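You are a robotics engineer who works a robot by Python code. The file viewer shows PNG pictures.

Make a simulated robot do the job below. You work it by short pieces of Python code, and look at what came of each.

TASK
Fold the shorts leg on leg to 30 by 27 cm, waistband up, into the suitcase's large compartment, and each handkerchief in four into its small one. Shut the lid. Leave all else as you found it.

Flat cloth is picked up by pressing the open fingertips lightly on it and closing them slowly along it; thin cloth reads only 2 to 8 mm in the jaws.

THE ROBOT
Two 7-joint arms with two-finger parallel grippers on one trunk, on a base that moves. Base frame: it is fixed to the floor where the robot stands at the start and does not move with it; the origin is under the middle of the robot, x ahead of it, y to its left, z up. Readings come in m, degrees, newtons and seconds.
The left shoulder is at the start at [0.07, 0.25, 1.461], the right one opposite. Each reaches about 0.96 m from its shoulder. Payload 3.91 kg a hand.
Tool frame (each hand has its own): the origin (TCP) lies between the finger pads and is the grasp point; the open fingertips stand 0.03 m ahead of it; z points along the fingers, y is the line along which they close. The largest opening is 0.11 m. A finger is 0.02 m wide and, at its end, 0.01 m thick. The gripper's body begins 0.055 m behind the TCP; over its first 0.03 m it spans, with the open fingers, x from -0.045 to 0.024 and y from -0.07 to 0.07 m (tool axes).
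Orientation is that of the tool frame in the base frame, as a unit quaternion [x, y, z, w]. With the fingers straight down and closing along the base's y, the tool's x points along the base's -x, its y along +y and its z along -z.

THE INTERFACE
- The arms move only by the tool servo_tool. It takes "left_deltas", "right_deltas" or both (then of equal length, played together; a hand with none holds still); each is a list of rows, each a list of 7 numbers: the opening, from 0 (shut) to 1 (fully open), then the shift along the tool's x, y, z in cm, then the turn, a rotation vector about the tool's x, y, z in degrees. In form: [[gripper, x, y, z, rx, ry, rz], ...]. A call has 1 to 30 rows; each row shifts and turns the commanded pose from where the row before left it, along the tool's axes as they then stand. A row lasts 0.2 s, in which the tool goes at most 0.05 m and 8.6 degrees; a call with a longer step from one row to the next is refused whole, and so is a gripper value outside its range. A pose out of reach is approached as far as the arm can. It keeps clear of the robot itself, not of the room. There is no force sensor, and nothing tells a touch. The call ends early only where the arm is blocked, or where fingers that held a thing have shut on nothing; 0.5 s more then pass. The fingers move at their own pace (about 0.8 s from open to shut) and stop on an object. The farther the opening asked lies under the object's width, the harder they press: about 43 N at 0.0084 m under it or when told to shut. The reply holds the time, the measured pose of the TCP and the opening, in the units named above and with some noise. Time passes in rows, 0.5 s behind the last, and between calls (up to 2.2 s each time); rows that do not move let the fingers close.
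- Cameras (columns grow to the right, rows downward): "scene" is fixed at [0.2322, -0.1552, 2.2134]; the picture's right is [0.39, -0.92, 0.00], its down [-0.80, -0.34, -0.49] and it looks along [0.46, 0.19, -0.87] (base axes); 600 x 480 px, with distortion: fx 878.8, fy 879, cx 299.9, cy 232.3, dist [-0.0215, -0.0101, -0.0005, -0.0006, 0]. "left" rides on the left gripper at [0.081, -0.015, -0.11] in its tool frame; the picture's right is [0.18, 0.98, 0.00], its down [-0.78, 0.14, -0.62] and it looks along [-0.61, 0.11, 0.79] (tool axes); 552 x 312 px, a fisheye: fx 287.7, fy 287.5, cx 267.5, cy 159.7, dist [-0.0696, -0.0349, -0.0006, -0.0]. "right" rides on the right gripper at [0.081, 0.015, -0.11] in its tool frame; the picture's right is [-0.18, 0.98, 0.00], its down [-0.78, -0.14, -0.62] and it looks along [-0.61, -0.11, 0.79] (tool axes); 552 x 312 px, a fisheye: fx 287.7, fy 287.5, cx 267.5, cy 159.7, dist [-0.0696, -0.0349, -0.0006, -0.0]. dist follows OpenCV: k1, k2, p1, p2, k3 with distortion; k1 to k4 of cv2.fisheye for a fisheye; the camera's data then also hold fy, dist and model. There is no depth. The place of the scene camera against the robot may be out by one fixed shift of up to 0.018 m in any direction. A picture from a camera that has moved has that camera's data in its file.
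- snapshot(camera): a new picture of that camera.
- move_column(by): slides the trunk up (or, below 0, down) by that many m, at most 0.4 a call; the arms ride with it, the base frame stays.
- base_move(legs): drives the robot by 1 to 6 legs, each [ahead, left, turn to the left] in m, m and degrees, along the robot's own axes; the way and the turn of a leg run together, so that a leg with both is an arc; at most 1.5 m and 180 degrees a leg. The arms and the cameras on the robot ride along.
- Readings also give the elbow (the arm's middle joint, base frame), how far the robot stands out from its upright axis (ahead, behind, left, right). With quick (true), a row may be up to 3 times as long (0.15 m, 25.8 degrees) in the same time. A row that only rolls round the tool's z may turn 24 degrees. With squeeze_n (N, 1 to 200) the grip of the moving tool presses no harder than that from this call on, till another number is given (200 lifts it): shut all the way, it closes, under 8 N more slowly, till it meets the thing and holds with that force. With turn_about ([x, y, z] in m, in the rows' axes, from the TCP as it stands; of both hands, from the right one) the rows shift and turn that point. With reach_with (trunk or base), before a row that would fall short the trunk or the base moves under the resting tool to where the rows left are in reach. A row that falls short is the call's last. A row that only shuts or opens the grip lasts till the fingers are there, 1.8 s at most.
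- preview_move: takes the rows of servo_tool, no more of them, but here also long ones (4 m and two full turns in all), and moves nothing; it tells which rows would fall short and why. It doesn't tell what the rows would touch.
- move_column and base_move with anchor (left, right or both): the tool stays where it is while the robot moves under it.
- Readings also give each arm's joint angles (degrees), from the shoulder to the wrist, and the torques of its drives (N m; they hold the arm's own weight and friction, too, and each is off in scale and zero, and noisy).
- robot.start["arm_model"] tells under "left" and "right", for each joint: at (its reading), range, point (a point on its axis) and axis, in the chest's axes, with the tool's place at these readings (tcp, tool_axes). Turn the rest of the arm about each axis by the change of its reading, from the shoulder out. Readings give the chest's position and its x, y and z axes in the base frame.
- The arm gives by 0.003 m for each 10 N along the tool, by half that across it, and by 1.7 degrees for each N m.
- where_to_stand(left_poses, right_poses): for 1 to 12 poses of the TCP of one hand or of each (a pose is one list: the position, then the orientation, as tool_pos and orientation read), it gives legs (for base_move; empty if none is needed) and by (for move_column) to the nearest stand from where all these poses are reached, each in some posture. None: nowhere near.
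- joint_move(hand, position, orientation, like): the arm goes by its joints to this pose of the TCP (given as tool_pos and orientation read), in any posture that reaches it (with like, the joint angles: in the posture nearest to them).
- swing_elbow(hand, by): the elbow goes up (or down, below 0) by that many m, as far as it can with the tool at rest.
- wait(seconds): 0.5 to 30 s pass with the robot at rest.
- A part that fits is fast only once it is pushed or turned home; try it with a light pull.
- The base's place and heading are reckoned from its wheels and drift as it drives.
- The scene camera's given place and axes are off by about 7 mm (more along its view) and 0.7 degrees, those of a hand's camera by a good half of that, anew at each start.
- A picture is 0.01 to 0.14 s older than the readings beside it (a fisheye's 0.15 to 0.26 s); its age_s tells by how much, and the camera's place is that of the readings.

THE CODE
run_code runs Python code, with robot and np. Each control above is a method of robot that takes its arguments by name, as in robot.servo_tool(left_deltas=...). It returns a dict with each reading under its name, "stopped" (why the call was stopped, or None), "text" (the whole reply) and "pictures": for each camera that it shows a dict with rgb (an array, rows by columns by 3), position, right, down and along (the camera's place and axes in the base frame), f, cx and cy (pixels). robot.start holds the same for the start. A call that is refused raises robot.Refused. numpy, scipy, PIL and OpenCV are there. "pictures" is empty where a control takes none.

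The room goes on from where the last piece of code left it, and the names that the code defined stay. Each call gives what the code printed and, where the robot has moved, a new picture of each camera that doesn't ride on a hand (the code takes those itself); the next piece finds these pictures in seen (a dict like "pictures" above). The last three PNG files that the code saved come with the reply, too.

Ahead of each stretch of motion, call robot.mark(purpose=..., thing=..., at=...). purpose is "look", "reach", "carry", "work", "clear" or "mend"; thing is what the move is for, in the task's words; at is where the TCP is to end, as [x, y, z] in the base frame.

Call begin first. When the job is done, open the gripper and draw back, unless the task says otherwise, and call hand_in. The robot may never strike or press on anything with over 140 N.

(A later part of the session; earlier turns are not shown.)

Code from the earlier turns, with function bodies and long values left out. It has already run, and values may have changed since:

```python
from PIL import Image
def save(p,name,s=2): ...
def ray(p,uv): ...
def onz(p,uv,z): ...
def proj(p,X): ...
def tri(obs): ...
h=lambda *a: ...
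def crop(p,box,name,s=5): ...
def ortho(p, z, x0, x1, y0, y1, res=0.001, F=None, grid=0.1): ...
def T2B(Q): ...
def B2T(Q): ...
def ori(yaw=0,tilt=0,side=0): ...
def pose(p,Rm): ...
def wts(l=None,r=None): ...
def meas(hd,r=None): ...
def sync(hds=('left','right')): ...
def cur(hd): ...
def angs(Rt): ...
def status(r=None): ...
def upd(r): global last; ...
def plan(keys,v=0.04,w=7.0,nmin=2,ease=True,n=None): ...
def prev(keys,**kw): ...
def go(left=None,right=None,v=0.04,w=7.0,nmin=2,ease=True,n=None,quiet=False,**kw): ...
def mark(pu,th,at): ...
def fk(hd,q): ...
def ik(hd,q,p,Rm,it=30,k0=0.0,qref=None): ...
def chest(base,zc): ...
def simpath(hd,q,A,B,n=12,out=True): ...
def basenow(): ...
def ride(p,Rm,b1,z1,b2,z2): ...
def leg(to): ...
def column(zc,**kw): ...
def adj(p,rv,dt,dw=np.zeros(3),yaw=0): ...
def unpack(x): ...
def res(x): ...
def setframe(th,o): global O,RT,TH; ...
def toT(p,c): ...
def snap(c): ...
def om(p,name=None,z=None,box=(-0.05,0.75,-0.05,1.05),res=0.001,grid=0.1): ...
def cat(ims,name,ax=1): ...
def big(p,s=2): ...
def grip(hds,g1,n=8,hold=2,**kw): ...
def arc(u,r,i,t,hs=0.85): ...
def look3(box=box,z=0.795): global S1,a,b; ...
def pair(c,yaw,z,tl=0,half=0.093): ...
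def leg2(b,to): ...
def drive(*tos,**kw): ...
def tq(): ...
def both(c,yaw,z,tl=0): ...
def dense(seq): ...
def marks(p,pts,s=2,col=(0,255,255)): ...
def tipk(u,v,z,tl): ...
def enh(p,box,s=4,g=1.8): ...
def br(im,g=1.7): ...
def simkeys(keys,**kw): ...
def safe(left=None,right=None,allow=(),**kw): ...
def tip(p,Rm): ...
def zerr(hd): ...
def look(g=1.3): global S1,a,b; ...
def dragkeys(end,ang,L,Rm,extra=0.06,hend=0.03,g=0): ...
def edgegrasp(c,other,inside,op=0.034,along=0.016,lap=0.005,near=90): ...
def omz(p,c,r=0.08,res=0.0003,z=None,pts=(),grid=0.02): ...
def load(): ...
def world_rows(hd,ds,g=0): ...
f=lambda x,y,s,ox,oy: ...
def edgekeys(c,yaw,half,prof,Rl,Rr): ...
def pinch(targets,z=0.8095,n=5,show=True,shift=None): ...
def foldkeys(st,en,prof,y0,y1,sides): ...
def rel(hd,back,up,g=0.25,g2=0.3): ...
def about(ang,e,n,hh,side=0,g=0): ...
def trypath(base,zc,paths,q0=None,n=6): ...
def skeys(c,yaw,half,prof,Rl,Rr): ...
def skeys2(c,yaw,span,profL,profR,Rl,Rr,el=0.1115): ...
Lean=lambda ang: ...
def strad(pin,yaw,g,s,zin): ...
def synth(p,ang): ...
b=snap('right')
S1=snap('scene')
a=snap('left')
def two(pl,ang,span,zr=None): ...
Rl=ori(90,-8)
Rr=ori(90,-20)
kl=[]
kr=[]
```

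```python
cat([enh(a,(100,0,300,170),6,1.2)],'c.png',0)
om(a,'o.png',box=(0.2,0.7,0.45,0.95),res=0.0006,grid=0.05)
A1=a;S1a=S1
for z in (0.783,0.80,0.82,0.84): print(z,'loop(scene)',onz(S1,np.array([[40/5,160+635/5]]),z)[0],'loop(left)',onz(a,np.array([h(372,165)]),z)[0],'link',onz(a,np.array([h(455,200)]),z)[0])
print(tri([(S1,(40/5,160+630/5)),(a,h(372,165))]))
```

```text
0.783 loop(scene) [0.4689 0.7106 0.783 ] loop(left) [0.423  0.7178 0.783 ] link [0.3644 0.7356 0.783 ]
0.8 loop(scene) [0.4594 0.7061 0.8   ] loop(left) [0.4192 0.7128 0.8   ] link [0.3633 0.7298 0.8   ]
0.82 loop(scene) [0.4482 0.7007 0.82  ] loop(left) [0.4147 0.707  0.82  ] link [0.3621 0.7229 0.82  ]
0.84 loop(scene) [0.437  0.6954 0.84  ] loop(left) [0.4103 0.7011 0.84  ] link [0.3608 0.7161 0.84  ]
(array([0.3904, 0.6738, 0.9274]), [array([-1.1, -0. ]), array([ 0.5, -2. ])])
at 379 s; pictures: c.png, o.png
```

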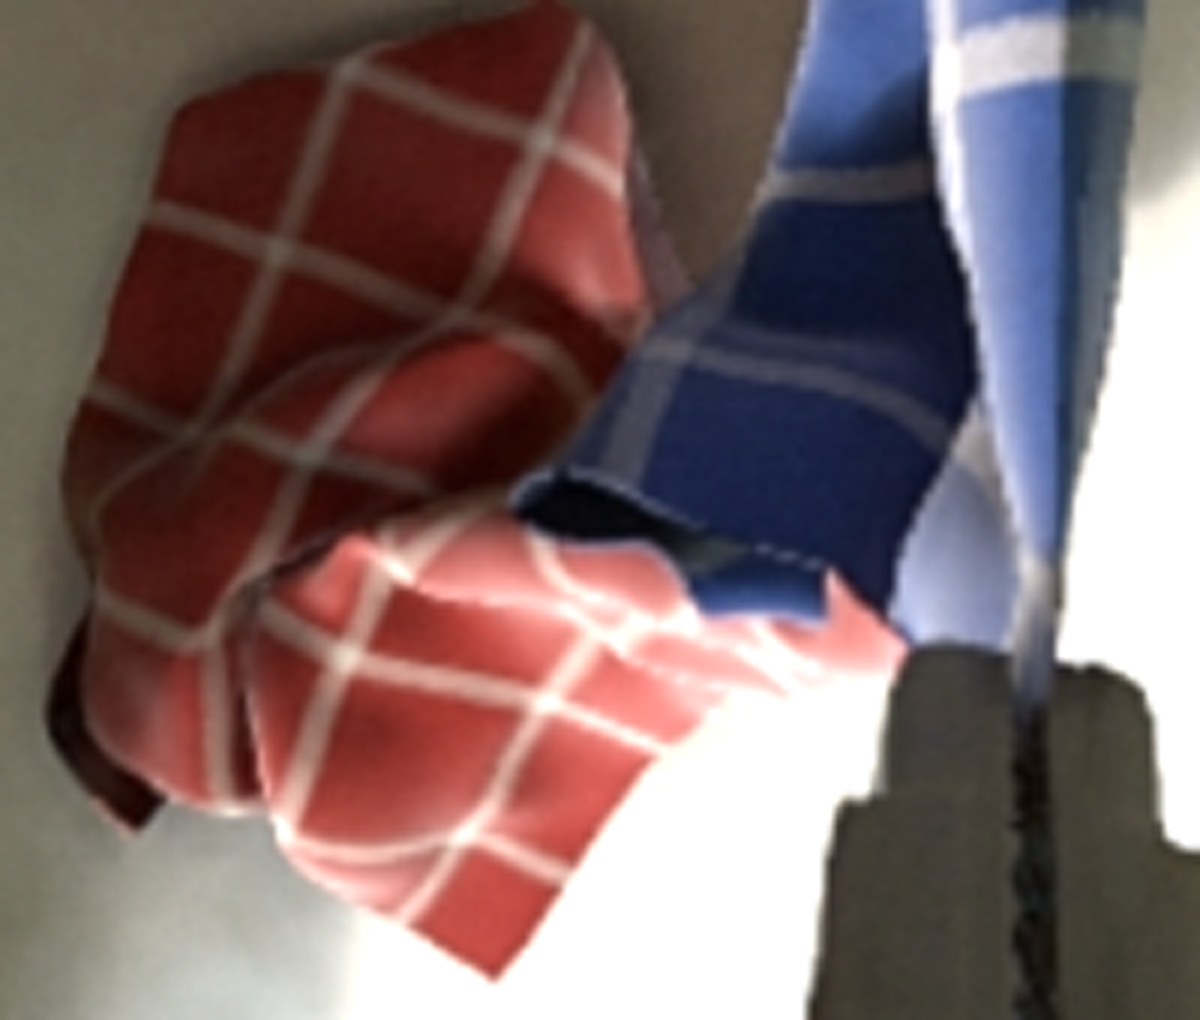

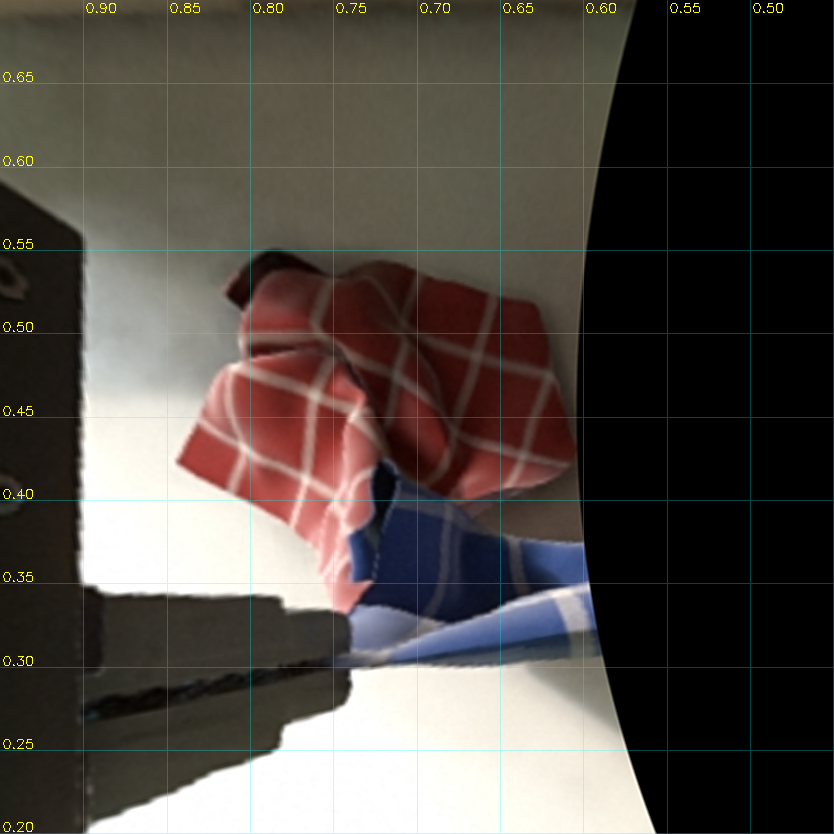

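```python
kl=[];kr=[]
for pl,ang,zr,yw in [((0.36,0.69,1.06),91,1.04,88),((0.42,0.74,1.16),85,1.13,83),((0.48,0.83,1.235),77,1.195,76),((0.53,0.93,1.25),70,1.205,70)]:
    Rl=ori(yw,-8); Rr=ori(yw,-20)
    p1,p2=two(pl,ang,0.221,zr); kl.append((tip(p1,Rl),Rl,0)); kr.append((tip(p2,Rr),Rr,0))
print(simkeys(dict(left=kl,right=kr),v=0.035)); r=prev(dict(left=kl,right=kr),v=0.035)
print(kr[-1][0])
```

```text
{'left': {'minv': np.float64(1.074), 'minz': np.float64(1.214), 'err': np.float64(0.0), 'q': [91.0, 46.0, -72.0, 80.0, -84.0, 107.0, -70.0], 'bad': []}, 'right': {'minv': np.float64(0.184), 'minz': np.float64(1.267), 'err': np.float64(0.0), 'q': [97.0, -12.0, -89.0, 55.0, 94.0, -114.0, -7.0], 'bad': []}}
15 rows: every row is in reach
[0.4595 0.7363 1.2332]
at 379 s; pictures: scene
```

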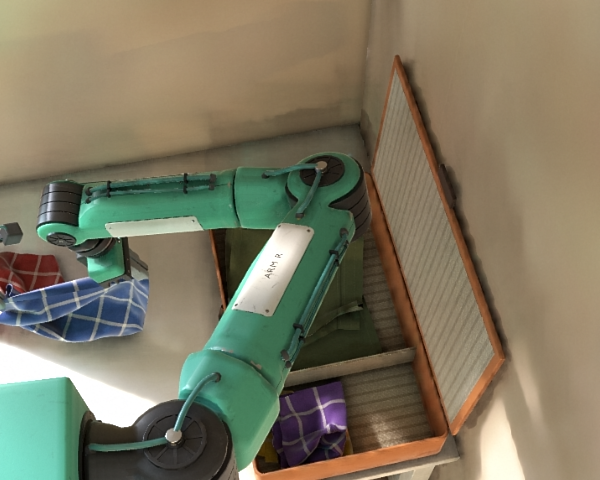

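```python
pics={k:v for k,v in globals().items() if isinstance(v,dict) and 'rgb' in v and 'along' in v and v['rgb'].shape[1]==552}
good=[]
for k,p in pics.items():
    try:
        uv=proj(p,np.array([[0.25,1.25,1.4],[0.3,1.3,0.9]]))
        d=(np.array([0.3,1.3,1.0])-np.array(p['position'])); c=d@np.array(p['along'])/np.linalg.norm(d)
        good.append((round(float(c),2),k,uv.round(0).tolist()))
    except Exception as e: pass
good.sort(reverse=True); print(good[:10])
print(list(robot.start.get('pictures',{}).keys()))
ims=[pics[k]['rgb'] for _,k,_ in good[:4]]+[robot.start['pictures'][c]['rgb'] for c in ('left','right') if c in robot.start['pictures']]
while len(ims)%2: ims.append(ims[-1])
Image.fromarray(np.vstack([np.hstack(ims[i:i+2]) for i in range(0,len(ims),2)])).save('c.png')
```

```text
[(1.0, 'b_prev', [[297.0, 270.0], [253.0, 102.0]]), (0.66, 'a', [[-4315.0, 287623.0], [234.0, 352.0]]), (0.66, 'A1', [[-4315.0, 287623.0], [234.0, 352.0]]), (0.62, 'c1', [[-29082.0, 286160.0], [220.0, 364.0]]), (0.61, 'c2', [[214.0, 447.0], [199.0, 367.0]]), (0.57, 'L1', [[81.0, 385.0], [78.0, 296.0]]), (0.46, 'post', [[125601.0, 258945.0], [411.0, 365.0]]), (0.45, 'pre', [[127329.0, 258102.0], [413.0, 364.0]]), (0.44, 'b', [[64564.0, 280388.0], [331.0, 411.0]]), (0.37, 'L2', [[-207643.0, 198879.0], [18.0, 253.0]])]
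['scene', 'right', 'left']
at 379 s; pictures: c.png
```

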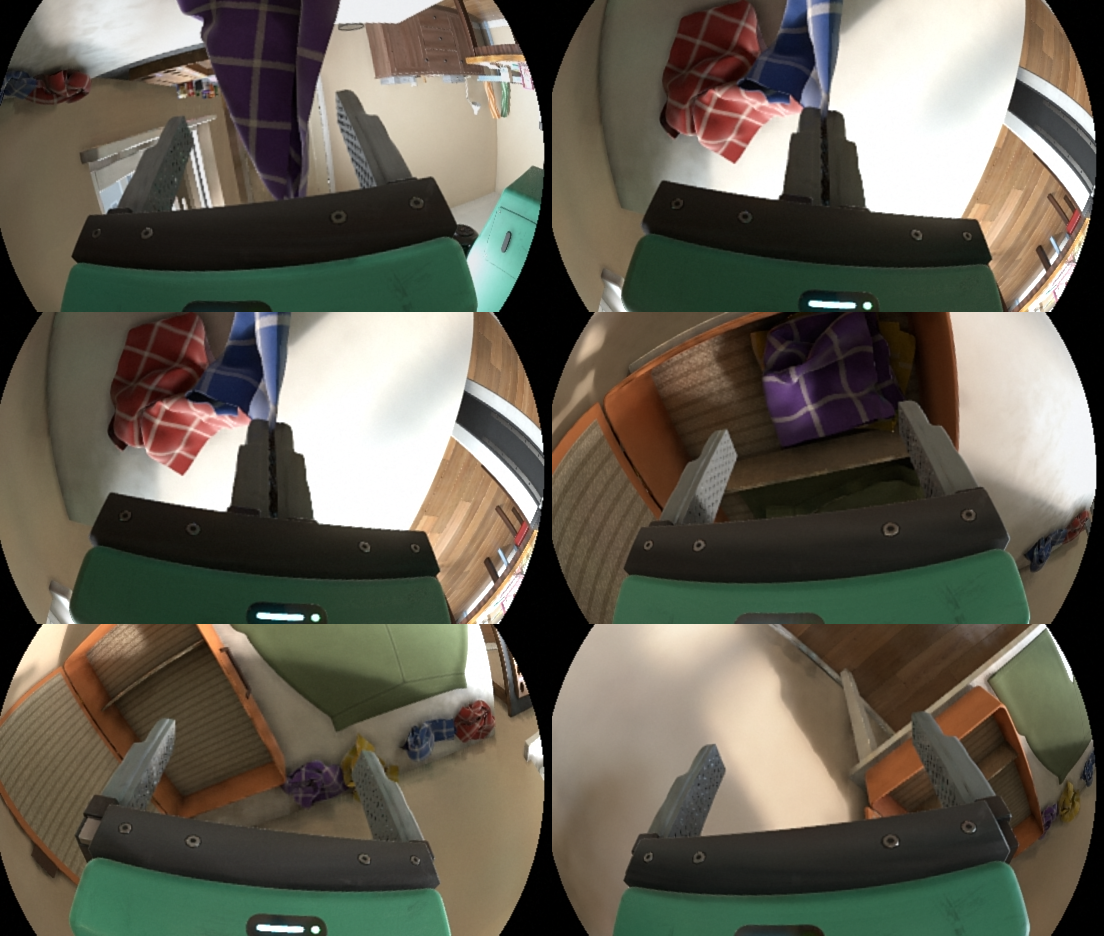

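```python
mark('carry','blue and red handkerchiefs',kl[-1][0])
go(left=kl,right=kr,v=0.035)
look(1.3); cat([enh(a,(150,0,370,170),5,1.6)],'c.png',0)
```

```text
left T [0.5313 0.9337 1.2803] ang [70.3 -8.1  0.1] err mm [-0.1 -0.2  0.6] grip 0.0018 elbow [0.25 1.16 1.36] q [94.4, 47.8, -75.3, 82.6, -81.6, 105.2, -68.2]
right T [0.4586 0.7362 1.234 ] ang [ 69.9 -19.7   0.1] err mm [-0.9 -0.1  0.8] grip 0.002 elbow [0.29 0.47 1.43] q [106.1, -10.9, -101.3, 59.2, 108.7, -105.6, -6.2]
base [-0.1389  0.6539] -3.8 chest z 1.3294 out [0.71, 0.29, 0.62, 0.32] t 383.1 stopped None
at 383 s; pictures: scene, a.png, c.png
```

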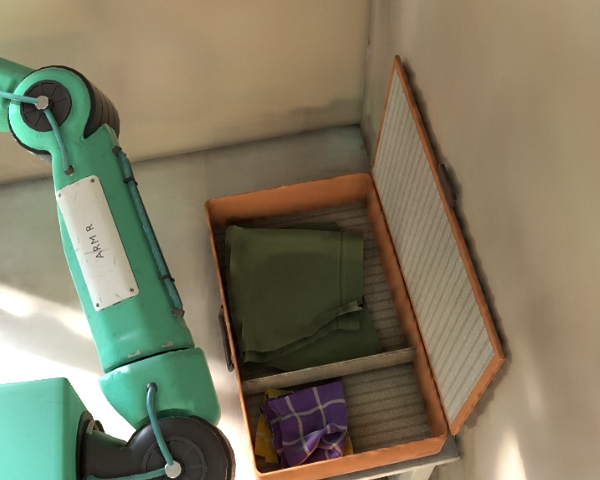

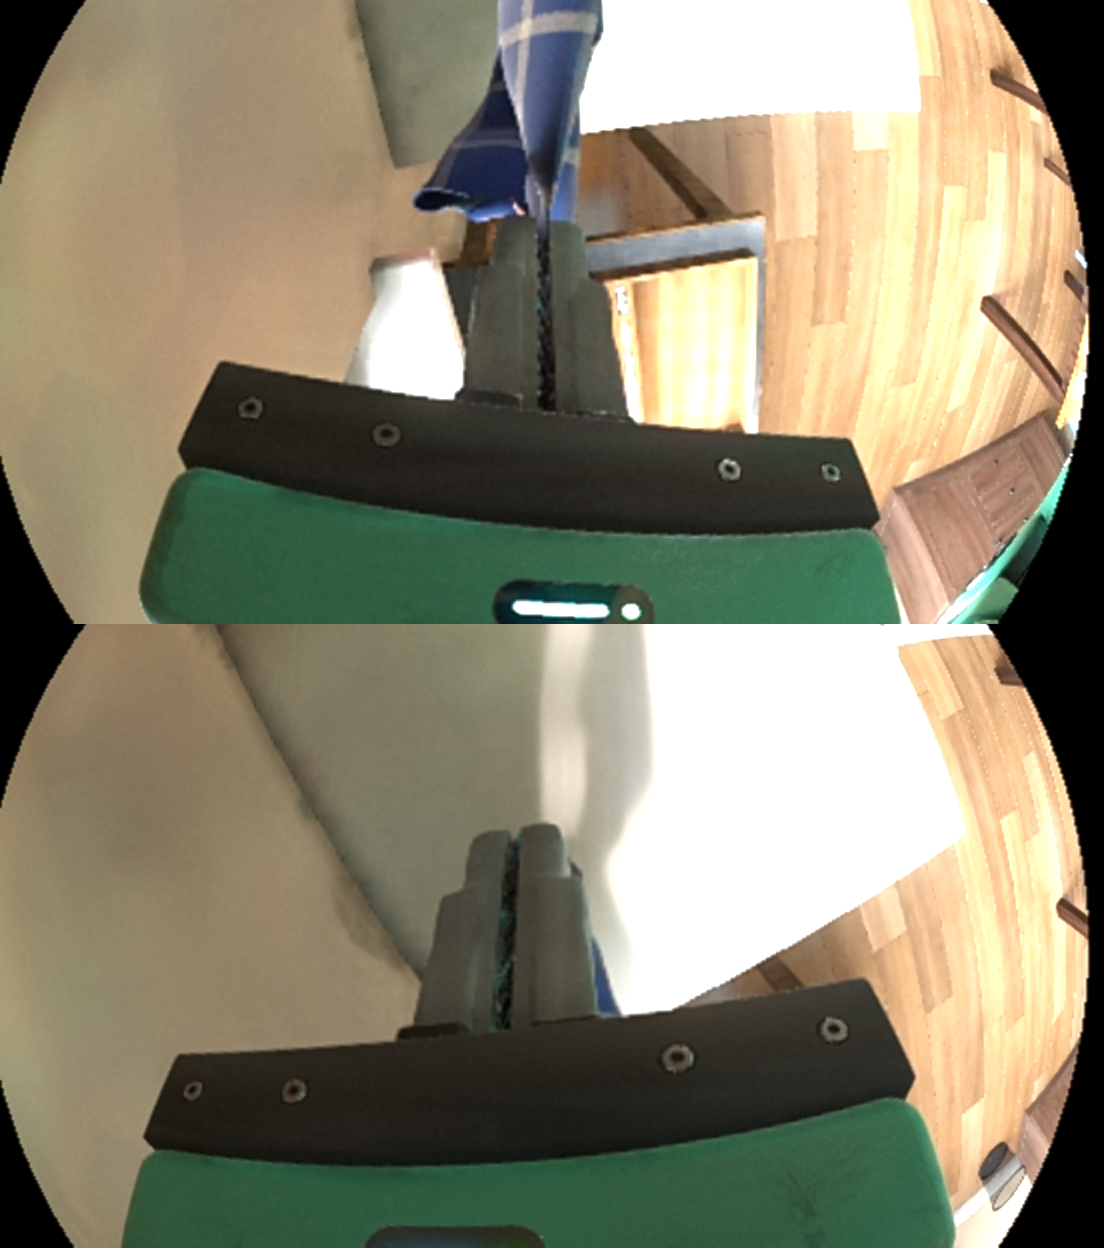

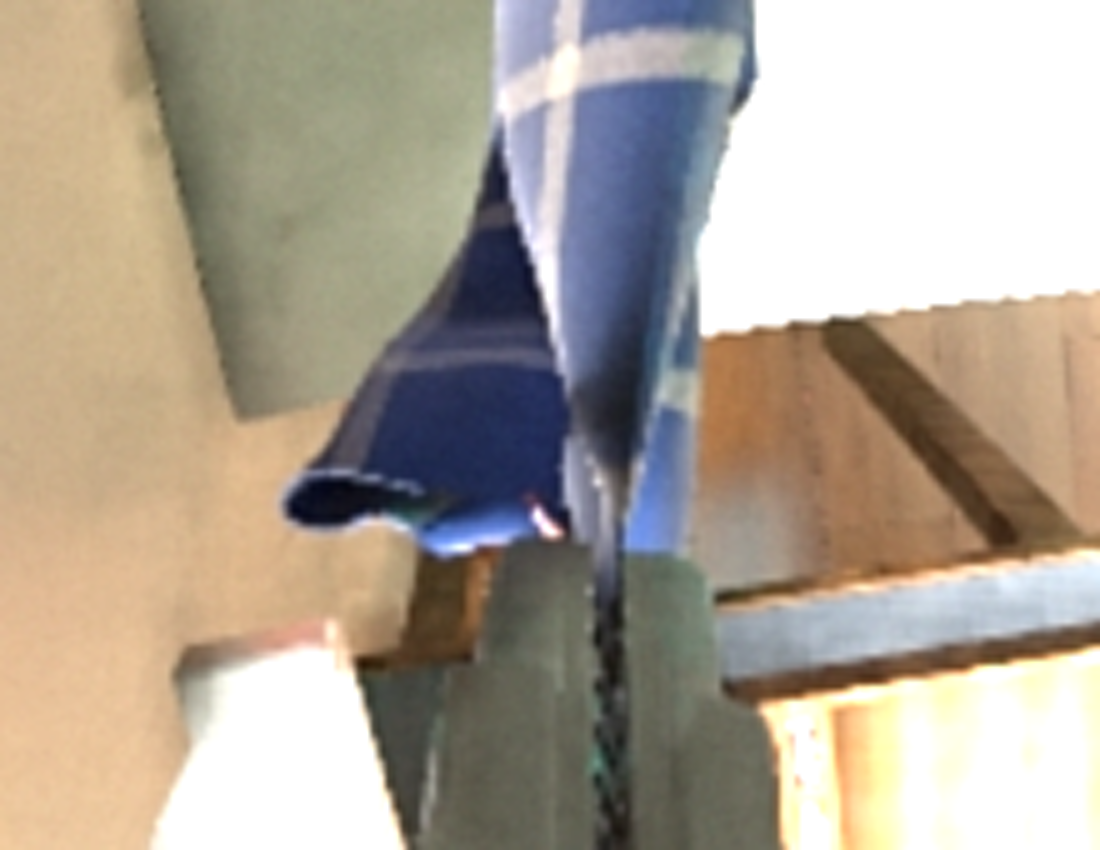

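```python
PH=70; e70=np.array([np.cos(np.radians(PH)),np.sin(np.radians(PH)),0]); n70=np.array([-e70[1],e70[0],0])
Pk=np.array([0.42,0.665,0.783]); Bk=Pk+0.06*n70-0.015*e70; print(Bk)
Rl=ori(70,-8); Rr=ori(70,-20)
def mk(profL,profR,span=0.221,B=None,Rl_=None,Rr_=None):
    B=Bk if B is None else B
    return skeys2(B,PH,span,[(-D,hh) for D,hh in profL],[(-D,hh) for D,hh in profR],Rl if Rl_ is None else Rl_,Rr if Rr_ is None else Rr_,el=0.0)
kl=[];kr=[]
for pl,ang,zr in [((0.518,0.92,1.205),69,1.17),((0.475,0.87,1.135),67,1.12),((0.41,0.795,1.06),63,1.075),((0.345,0.73,1.0),59,1.05)]:
    p1,p2=two(pl,ang,0.221,zr); kl.append((tip(p1,Rl),Rl,0)); kr.append((tip(p2,Rr),Rr,0))
k1,k2=mk([(-0.06,0.185)],[(-0.11,0.25)]); kl+=k1; kr+=k2
print(kl[-1][0],kr[-1][0])
print(simkeys(dict(left=kl,right=kr),v=0.03)); r=prev(dict(left=kl,right=kr),v=0.03)
pL=[(-0.02,0.14),(0.025,0.11),(0.07,0.09),(0.095,0.07)]; pR=[(-0.055,0.19),(0.02,0.145),(0.09,0.105),(0.148,0.072)]
k1,k2=mk(pL,pR)
print(simkeys(dict(left=kl+k1,right=kr+k2),v=0.045)); r=prev(dict(left=kl+k1,right=kr+k2),v=0.045)
```

```text
[0.3585 0.6714 0.783 ]
[0.3035 0.6959 0.9977] [0.1884 0.5258 1.0612]
{'left': {'minv': np.float64(1.089), 'minz': np.float64(1.209), 'err': np.float64(0.0), 'q': [69.0, 35.0, -90.0, 117.0, -107.0, 80.0, -23.0], 'bad': []}, 'right': {'minv': np.float64(0.251), 'minz': np.float64(1.382), 'err': np.float64(0.0), 'q': [99.0, 21.0, -115.0, 129.0, 94.0, -85.0, 32.0], 'bad': []}}
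17 rows: every row is in reach
{'left': {'minv': np.float64(0.988), 'minz': np.float64(1.165), 'err': np.float64(0.0), 'q': [64.0, 19.0, -91.0, 78.0, -106.0, 71.0, -46.0], 'bad': []}, 'right': {'minv': np.float64(0.221), 'minz': np.float64(1.28), 'err': np.float64(0.0), 'q': [84.0, 21.0, -124.0, 81.0, 85.0, -73.0, -10.0], 'bad': []}}
19 rows: every row is in reach
at 386 s; pictures: scene
```

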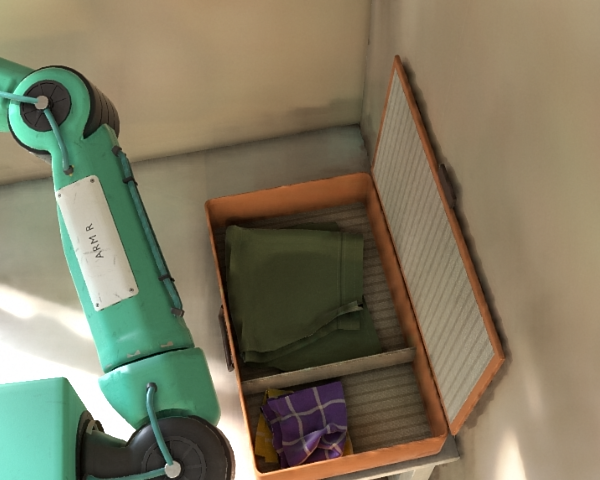

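```python
mark('work','blue handkerchief',kl[-1][0])
go(left=kl,right=kr,v=0.03)
look(1.2); cat([enh(S1,(0,200,220,420),4,1.3)],'c.png',0)
```

```text
left T [0.3035 0.6946 0.9986] ang [70.3 -8.   0.1] err mm [-0.  -1.2  0.9] grip 0.0018 elbow [0.28 1.09 1.21] q [68.9, 34.5, -89.6, 118.9, -108.0, 80.9, -21.4]
right T [0.1874 0.5253 1.0612] ang [ 69.9 -19.7   0.1] err mm [-1.  -0.6  0. ] grip 0.002 elbow [0.28 0.25 1.39] q [99.7, 20.7, -115.3, 131.3, 93.7, -83.9, 33.5]
base [-0.1389  0.6539] -3.8 chest z 1.329 out [0.52, 0.29, 0.53, 0.45] t 389.4 stopped None
at 390 s; pictures: scene, a.png, c.png
```

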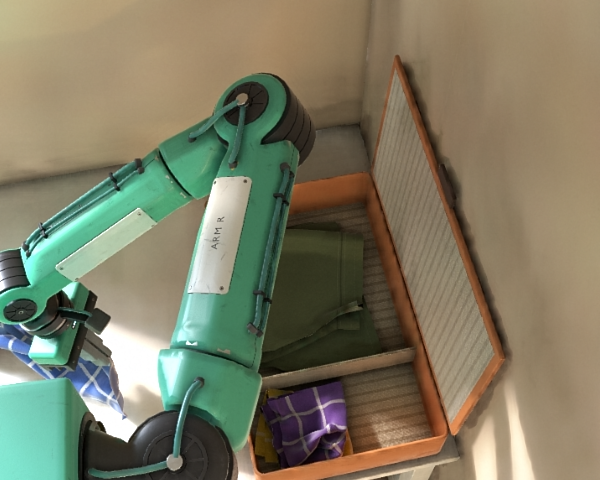

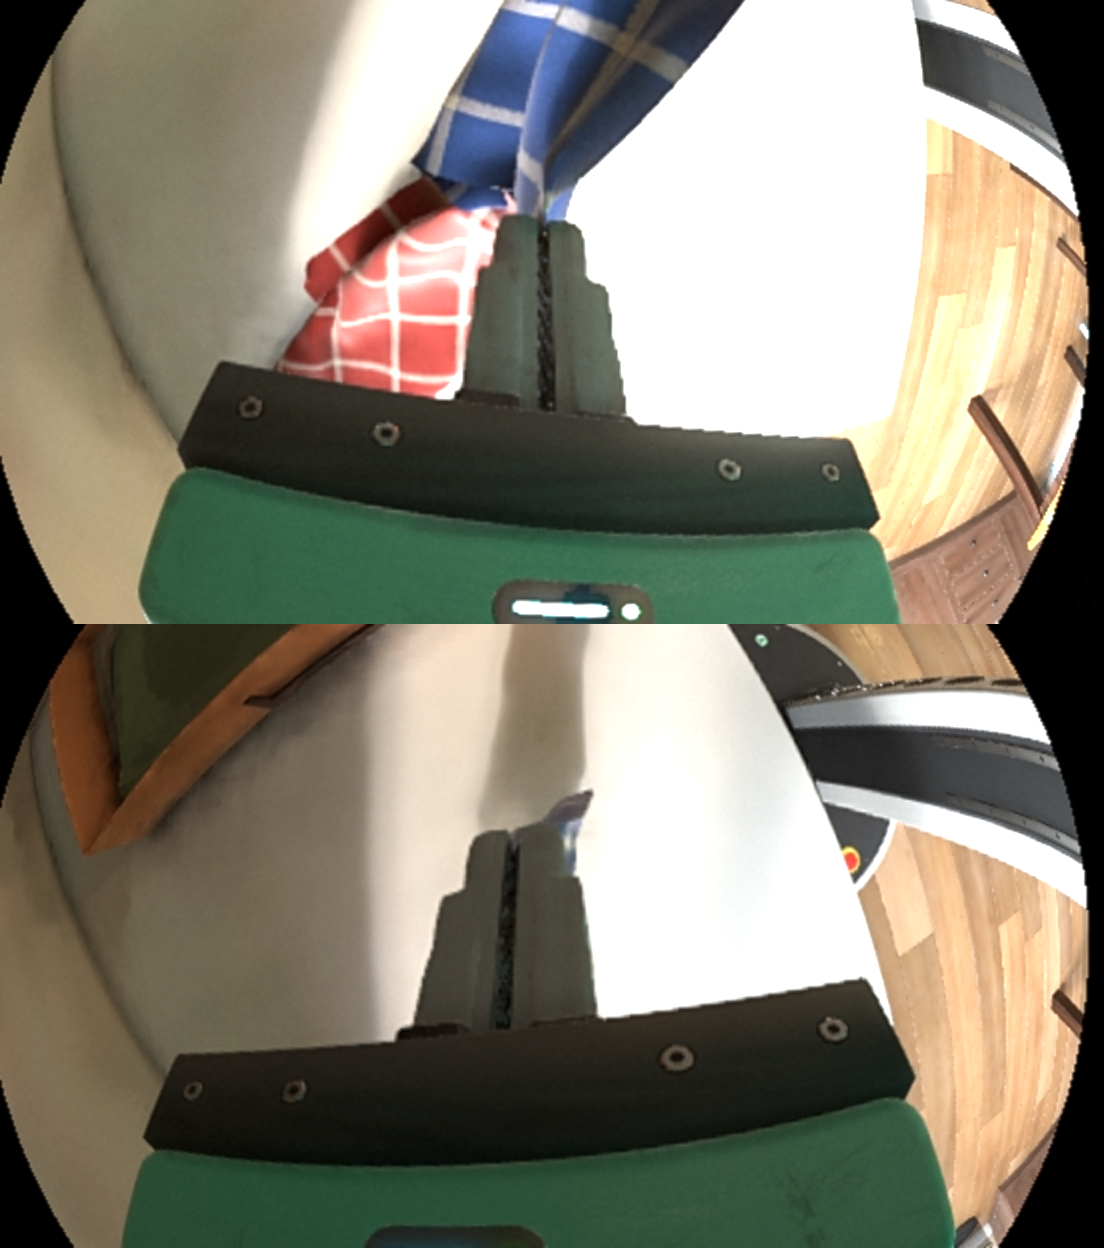

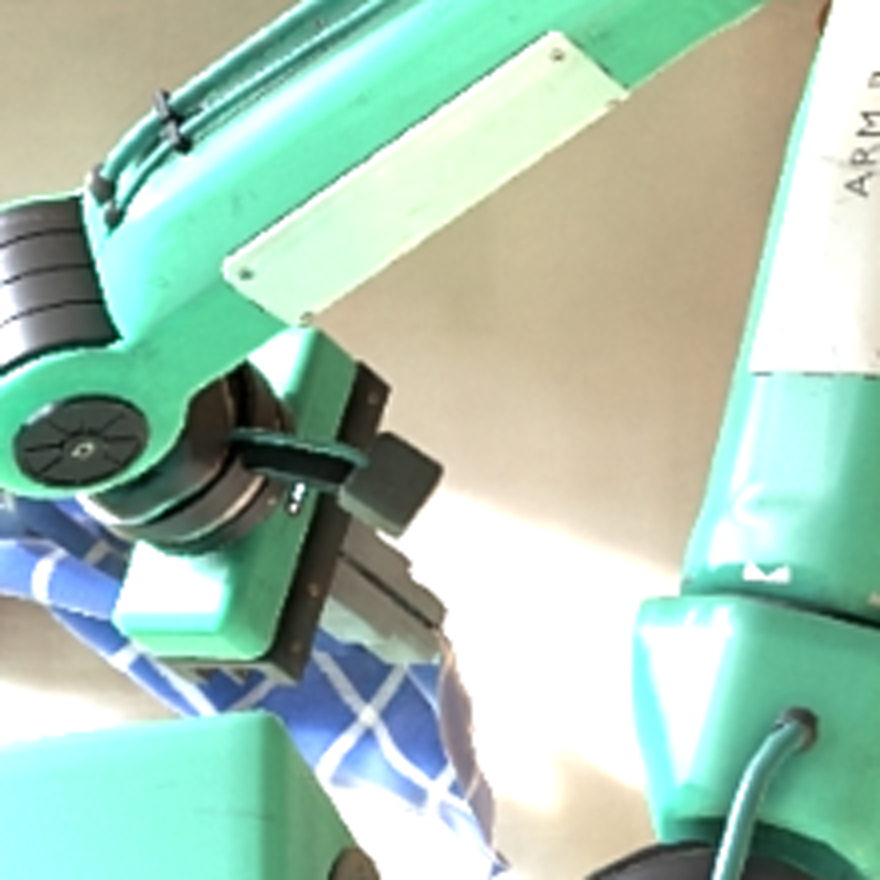

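```python
print(tri([(S1,(126,418)),(b,h(592,792-624))]))
om(a,'o.png',box=(0.15,0.7,0.5,1.05),res=0.0006,grid=0.05)
```

```text
(array([0.1598, 0.5204, 0.8379]), [array([-0.4,  0.1]), array([-0.3, -0.4])])
at 390 s; pictures: o.png
```

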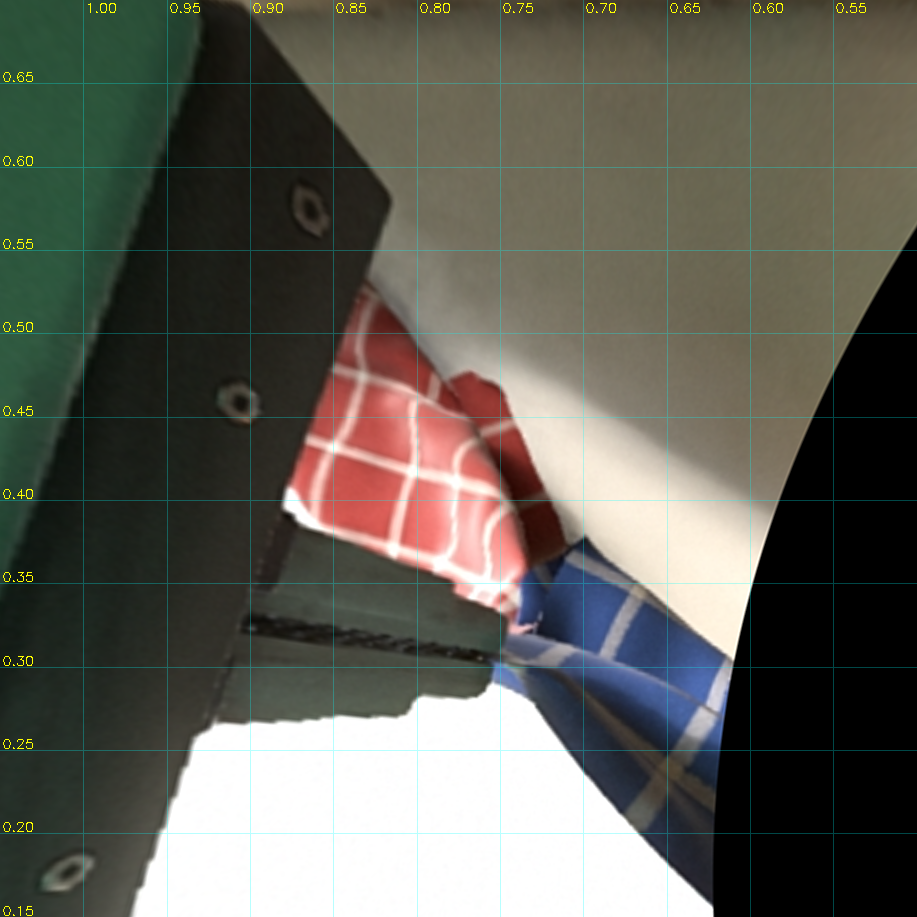

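```python
pL=[(-0.055,0.155),(-0.02,0.128),(0.025,0.105),(0.065,0.09),(0.092,0.075)]; pR=[(-0.10,0.195),(-0.045,0.158),(0.025,0.125),(0.09,0.095),(0.143,0.072)]
k1,k2=mk(pL,pR,span=0.223)
mark('work','blue handkerchief',k1[-1][0])
safe(left=k1,right=k2,v=0.025)
look(1.1); om(S1,'o.png',box=(0.1,0.6,0.3,0.8),res=0.0006,grid=0.05)
```

```text
15 rows: every row is in reach
left T [0.4457 0.6432 0.8886] ang [70.3 -8.  -0. ] err mm [-0.7 -0.7  0.9] grip 0.0018 elbow [0.3  1.   1.17] q [64.7, 20.2, -91.1, 82.1, -107.2, 71.3, -42.7]
right T [0.4213 0.4289 0.8831] ang [ 69.9 -19.6   0.1] err mm [-0.8  0.7 -0.1] grip 0.002 elbow [0.28 0.24 1.29] q [84.9, 22.3, -124.7, 85.0, 84.6, -72.6, -7.4]
base [-0.1389  0.6539] -3.8 chest z 1.3314 out [0.65, 0.29, 0.44, 0.47] t 393.6 stopped None
at 394 s; pictures: scene, a.png, o.png
```

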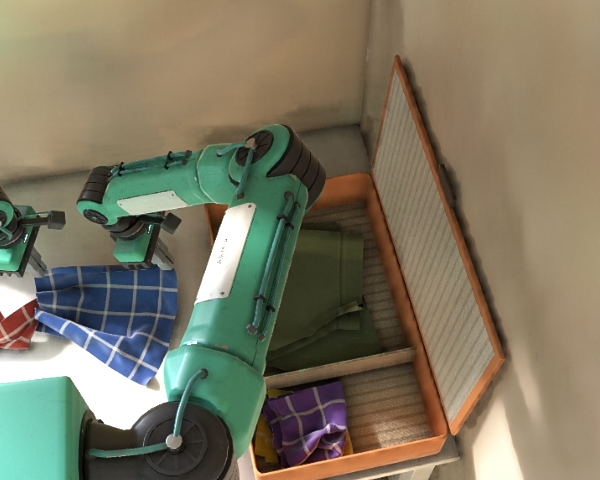

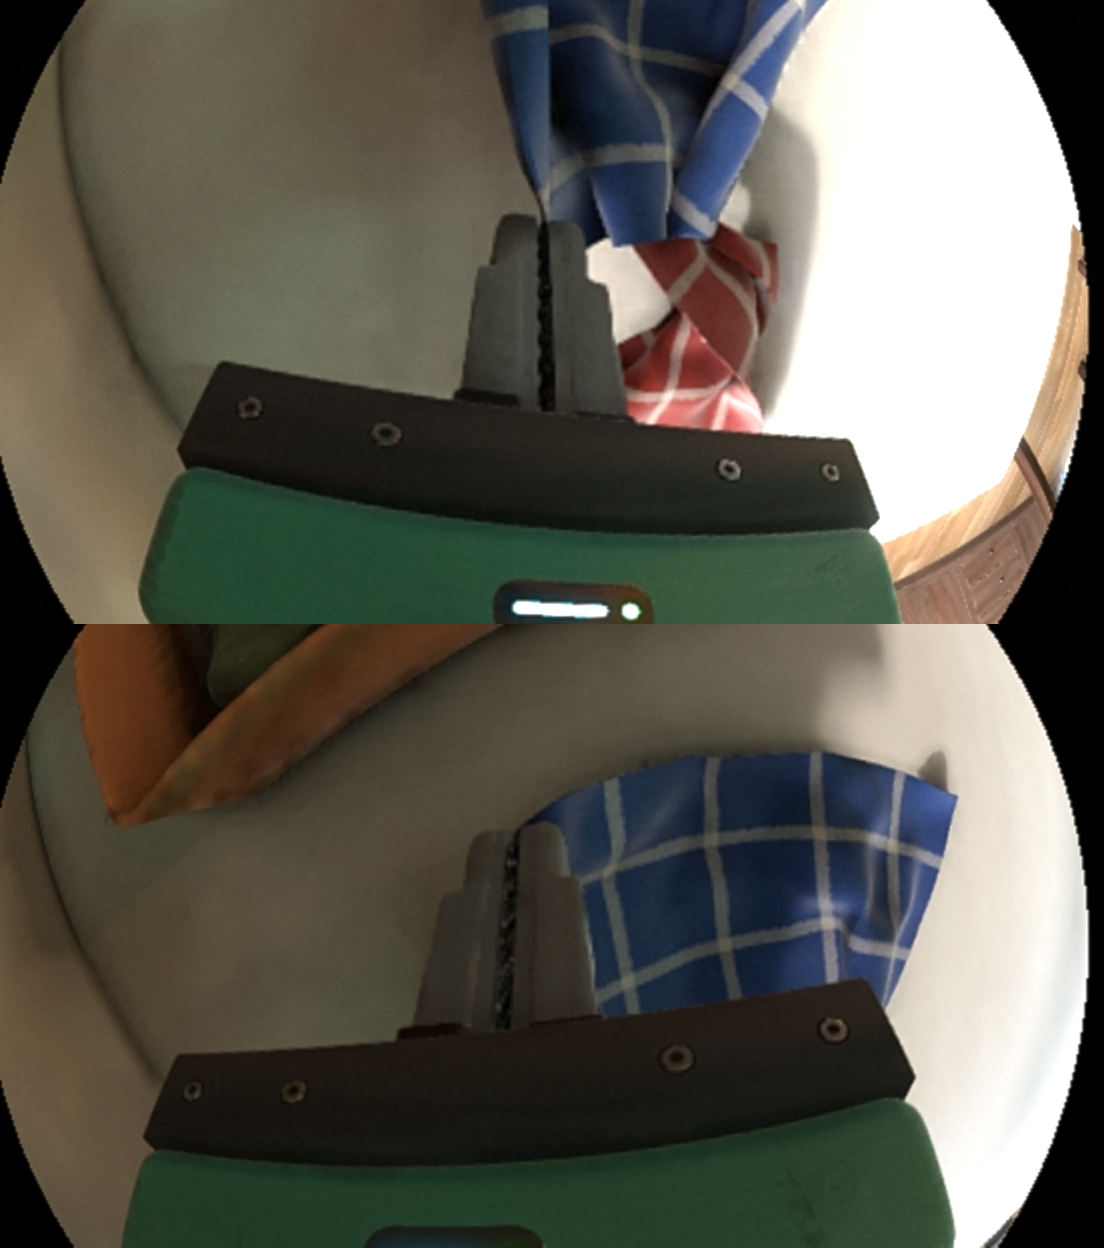

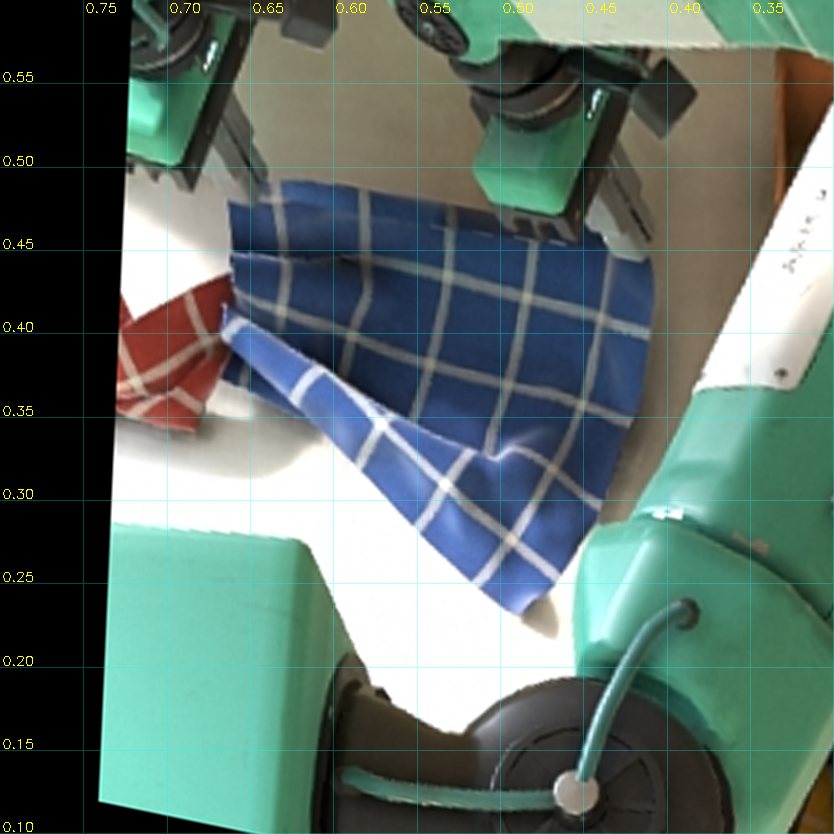

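```python
cat([enh(S1,(0,250,190,400),6,1.3),enh(a,(240,0,430,170),6,1.5)],'c.png',0)
```

```text
at 394 s; pictures: c.png
```

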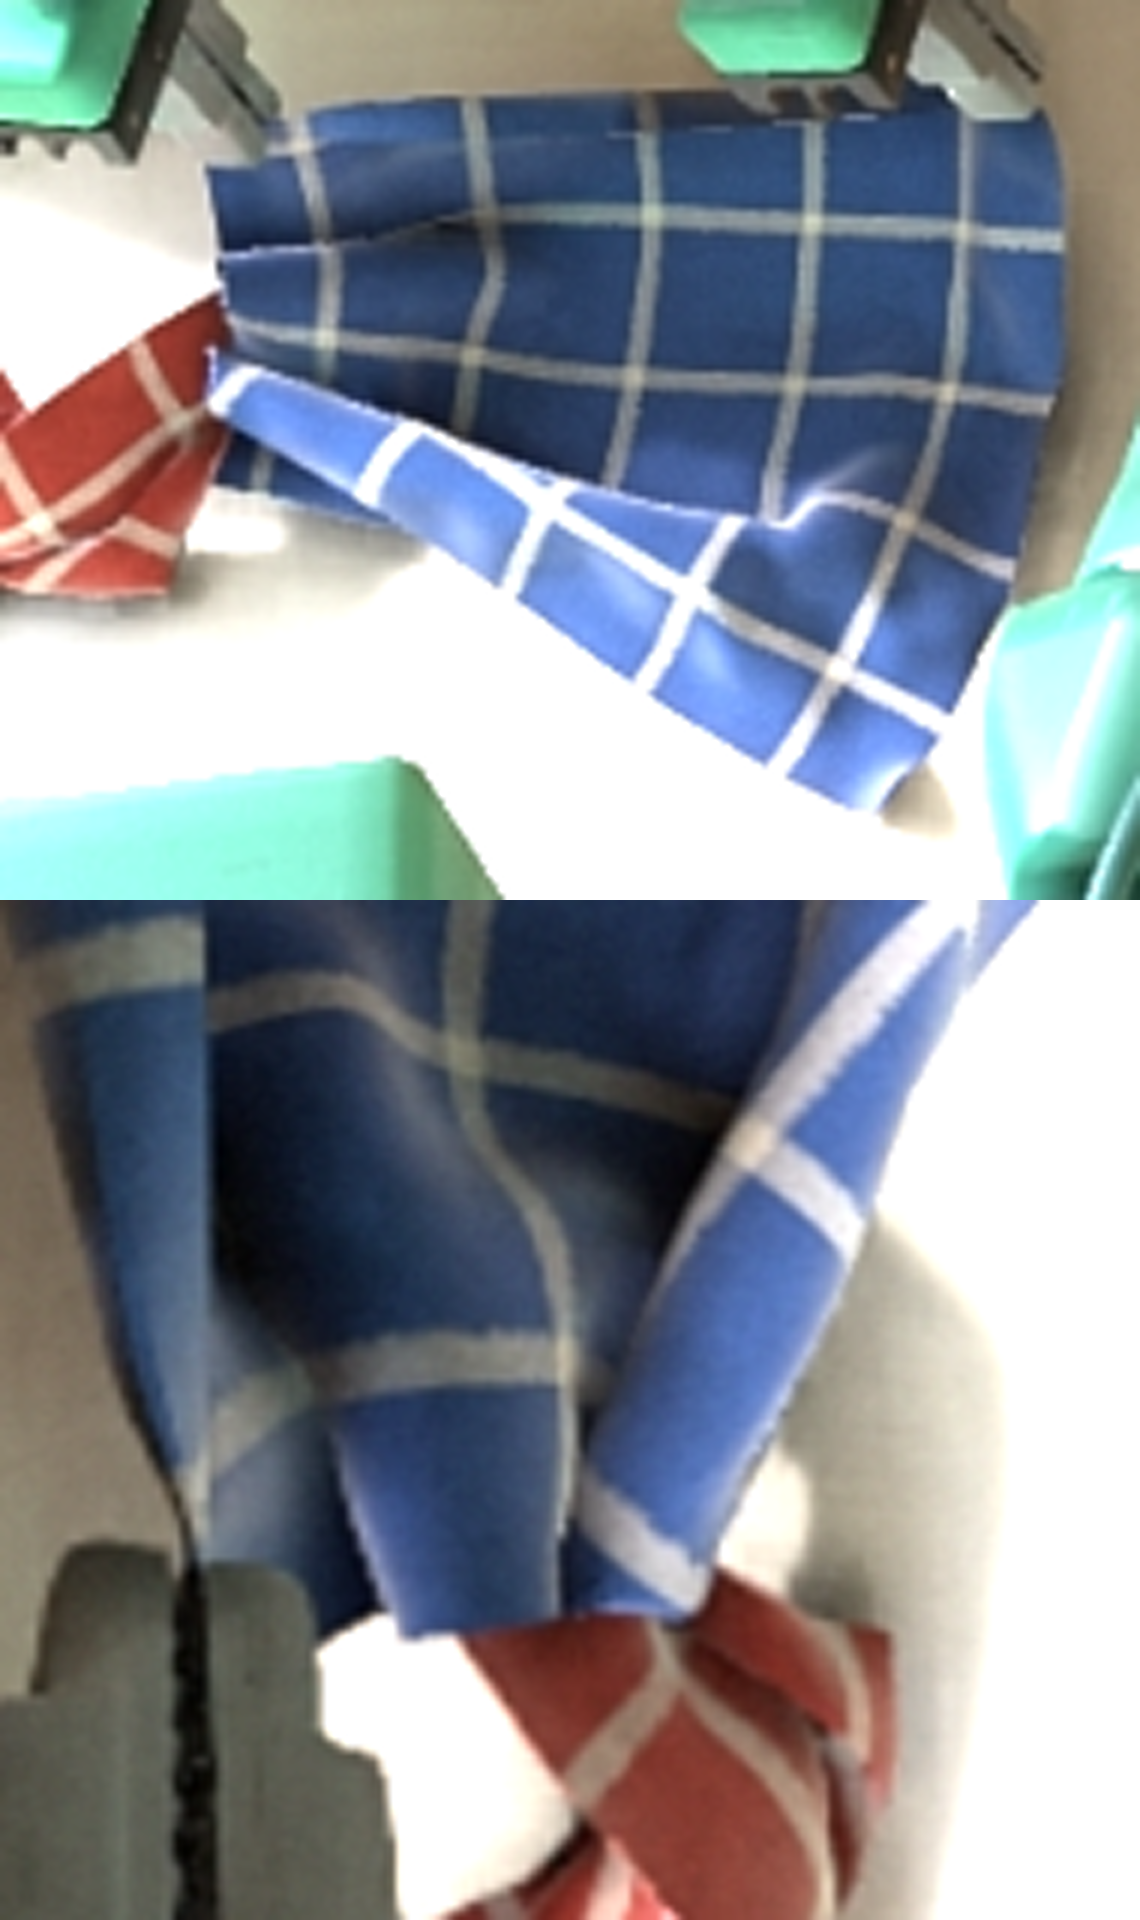

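```python
fs=lambda x,y:(x/6,250+y/6); fa=lambda x,y:(240+x/6,(y-900)/6)
for nm,p1,p2 in [('x.08 hem',(365,500),(855,1245)),('x.08 y.23',(410,425),(750,1145)),('x.03 hem',(215,408),(705,1590)),('x.03 ridge',(245,370),(585,1480)),('x.13 y.23',(550,508),(960,915)),('x.03 y.13',(328,340),(565,1360)),('x.08 y.13',(472,357),(465,1055)),('M hem',(230,322),(548,1620))]:
    X,res=tri([(S1,fs(*p1)),(a,fa(*p2))]); print(nm,X.round(3),np.round(res,1).tolist())
print('J',tri([(S1,fs(878,815)),(b,h(957,797-624))]))
```

```text
x.08 hem [0.348 0.621 0.801] [[-0.8, 0.0], [-0.2, -1.6]]
x.08 y.23 [0.366 0.604 0.809] [[-0.9, 0.1], [-0.4, -1.9]]
x.03 hem [0.379 0.659 0.819] [[-1.5, -0.3], [0.3, -3.4]]
x.03 ridge [0.392 0.648 0.811] [[0.3, 0.0], [0.0, 0.6]]
x.13 y.23 [0.331 0.57  0.809] [[-2.5, 0.8], [-1.8, -5.0]]
x.03 y.13 [0.395 0.626 0.817] [[-2.0, -0.0], [-0.3, -4.7]]
x.08 y.13 [0.396 0.591 0.784] [[-1.6, 0.4], [-1.1, -3.4]]
M hem [0.401 0.653 0.83 ] [[-2.9, -0.7], [0.8, -7.0]]
J (array([0.2266, 0.4877, 0.7902]), [array([-1. , -0.1]), array([-0.4, -1.6])])
at 394 s; pictures: none, as the robot has not moved
```

```python
def DE(D,E,hh): return Bk-D*n70+E*e70+np.array([0,0,hh])
RlA=ori(70,-5,-10); RlB=ori(70,0,-20)
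print('left z axis',RlB[:,2])
kl=[(tip(DE(0.12,0.008,0.075),RlA),RlA,0),(tip(DE(0.15,0.015,0.072),RlB),RlB,0)]
kr=[(tip(DE(0.17,-0.208,0.042),Rr),Rr,0),(tip(DE(0.185,-0.197,0.008),Rr),Rr,0)]
for p,q in zip(kl,kr): print(np.linalg.norm((p[0]+0.03*p[1][:,2])-(q[0]+0.03*q[1][:,2])))
print(simkeys(dict(left=kl,right=kr),v=0.025))
```

```text
left z axis [ 0.3214 -0.117  -0.9397]
0.22415396494374124
0.22419857269840054
{'left': {'minv': np.float64(0.987), 'minz': np.float64(1.168), 'err': np.float64(0.0), 'q': [65.0, 19.0, -95.0, 81.0, -129.0, 62.0, -33.0], 'bad': []}, 'right': {'minv': np.float64(0.249), 'minz': np.float64(1.229), 'err': np.float64(0.0), 'q': [76.0, 14.0, -124.0, 63.0, 87.0, -70.0, -18.0], 'bad': []}}
at 394 s; pictures: none, as the robot has not moved
```

```python
RlA=ori(70,-5,12); RlB=ori(70,0,24)
kl=[(tip(DE(0.12,0.008,0.075),RlA),RlA,0),(tip(DE(0.15,0.015,0.072),RlB),RlB,0)]
mark('work','blue handkerchief',kr[-1][0])
if safe(left=kl,right=kr,v=0.025,quiet=True):
    p0=DE(0.185,-0.197,0.008)
    R1=ori(65,-12); R2=ori(50,3); R3=ori(35,15)
    kr=[(tip(p0+[0,0,0.004],Rr),Rr,0.22),(tip(p0+[-0.005,0.005,0.05],R1),R1,0.3),(tip([0.41,0.52,0.885],R2),R2,0.3),(tip([0.375,0.60,0.885],R3),R3,0.3)]
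    mark('reach','blue handkerchief, pinned corner',kr[-1][0])
    safe(right=kr,v=0.03)
look(1.2); om(S1,'o.png',box=(0.15,0.65,0.3,0.8),res=0.0006,grid=0.05)
```

```text
6 rows: every row is in reach
10 rows: every row is in reach
left T [0.5156 0.6295 0.8831] ang [70.3  0.1 24.2] err mm [-0.5 -0.5  0.7] grip 0.0018 elbow [0.31 0.82 1.18] q [68.1, -4.6, -92.1, 31.4, -92.8, 93.7, -68.8]
right T [0.3675 0.5961 0.9147] ang [34.9 15.1  0.2] err mm [-1.1  0.5  0.7] grip 0.033 elbow [0.27 0.24 1.26] q [80.5, 22.9, -115.1, 105.6, 58.5, -56.1, 56.5]
base [-0.139   0.6539] -3.8 chest z 1.3307 out [0.79, 0.29, 0.31, 0.47] t 398.2 stopped None
at 398 s; pictures: scene, a.png, o.png
```

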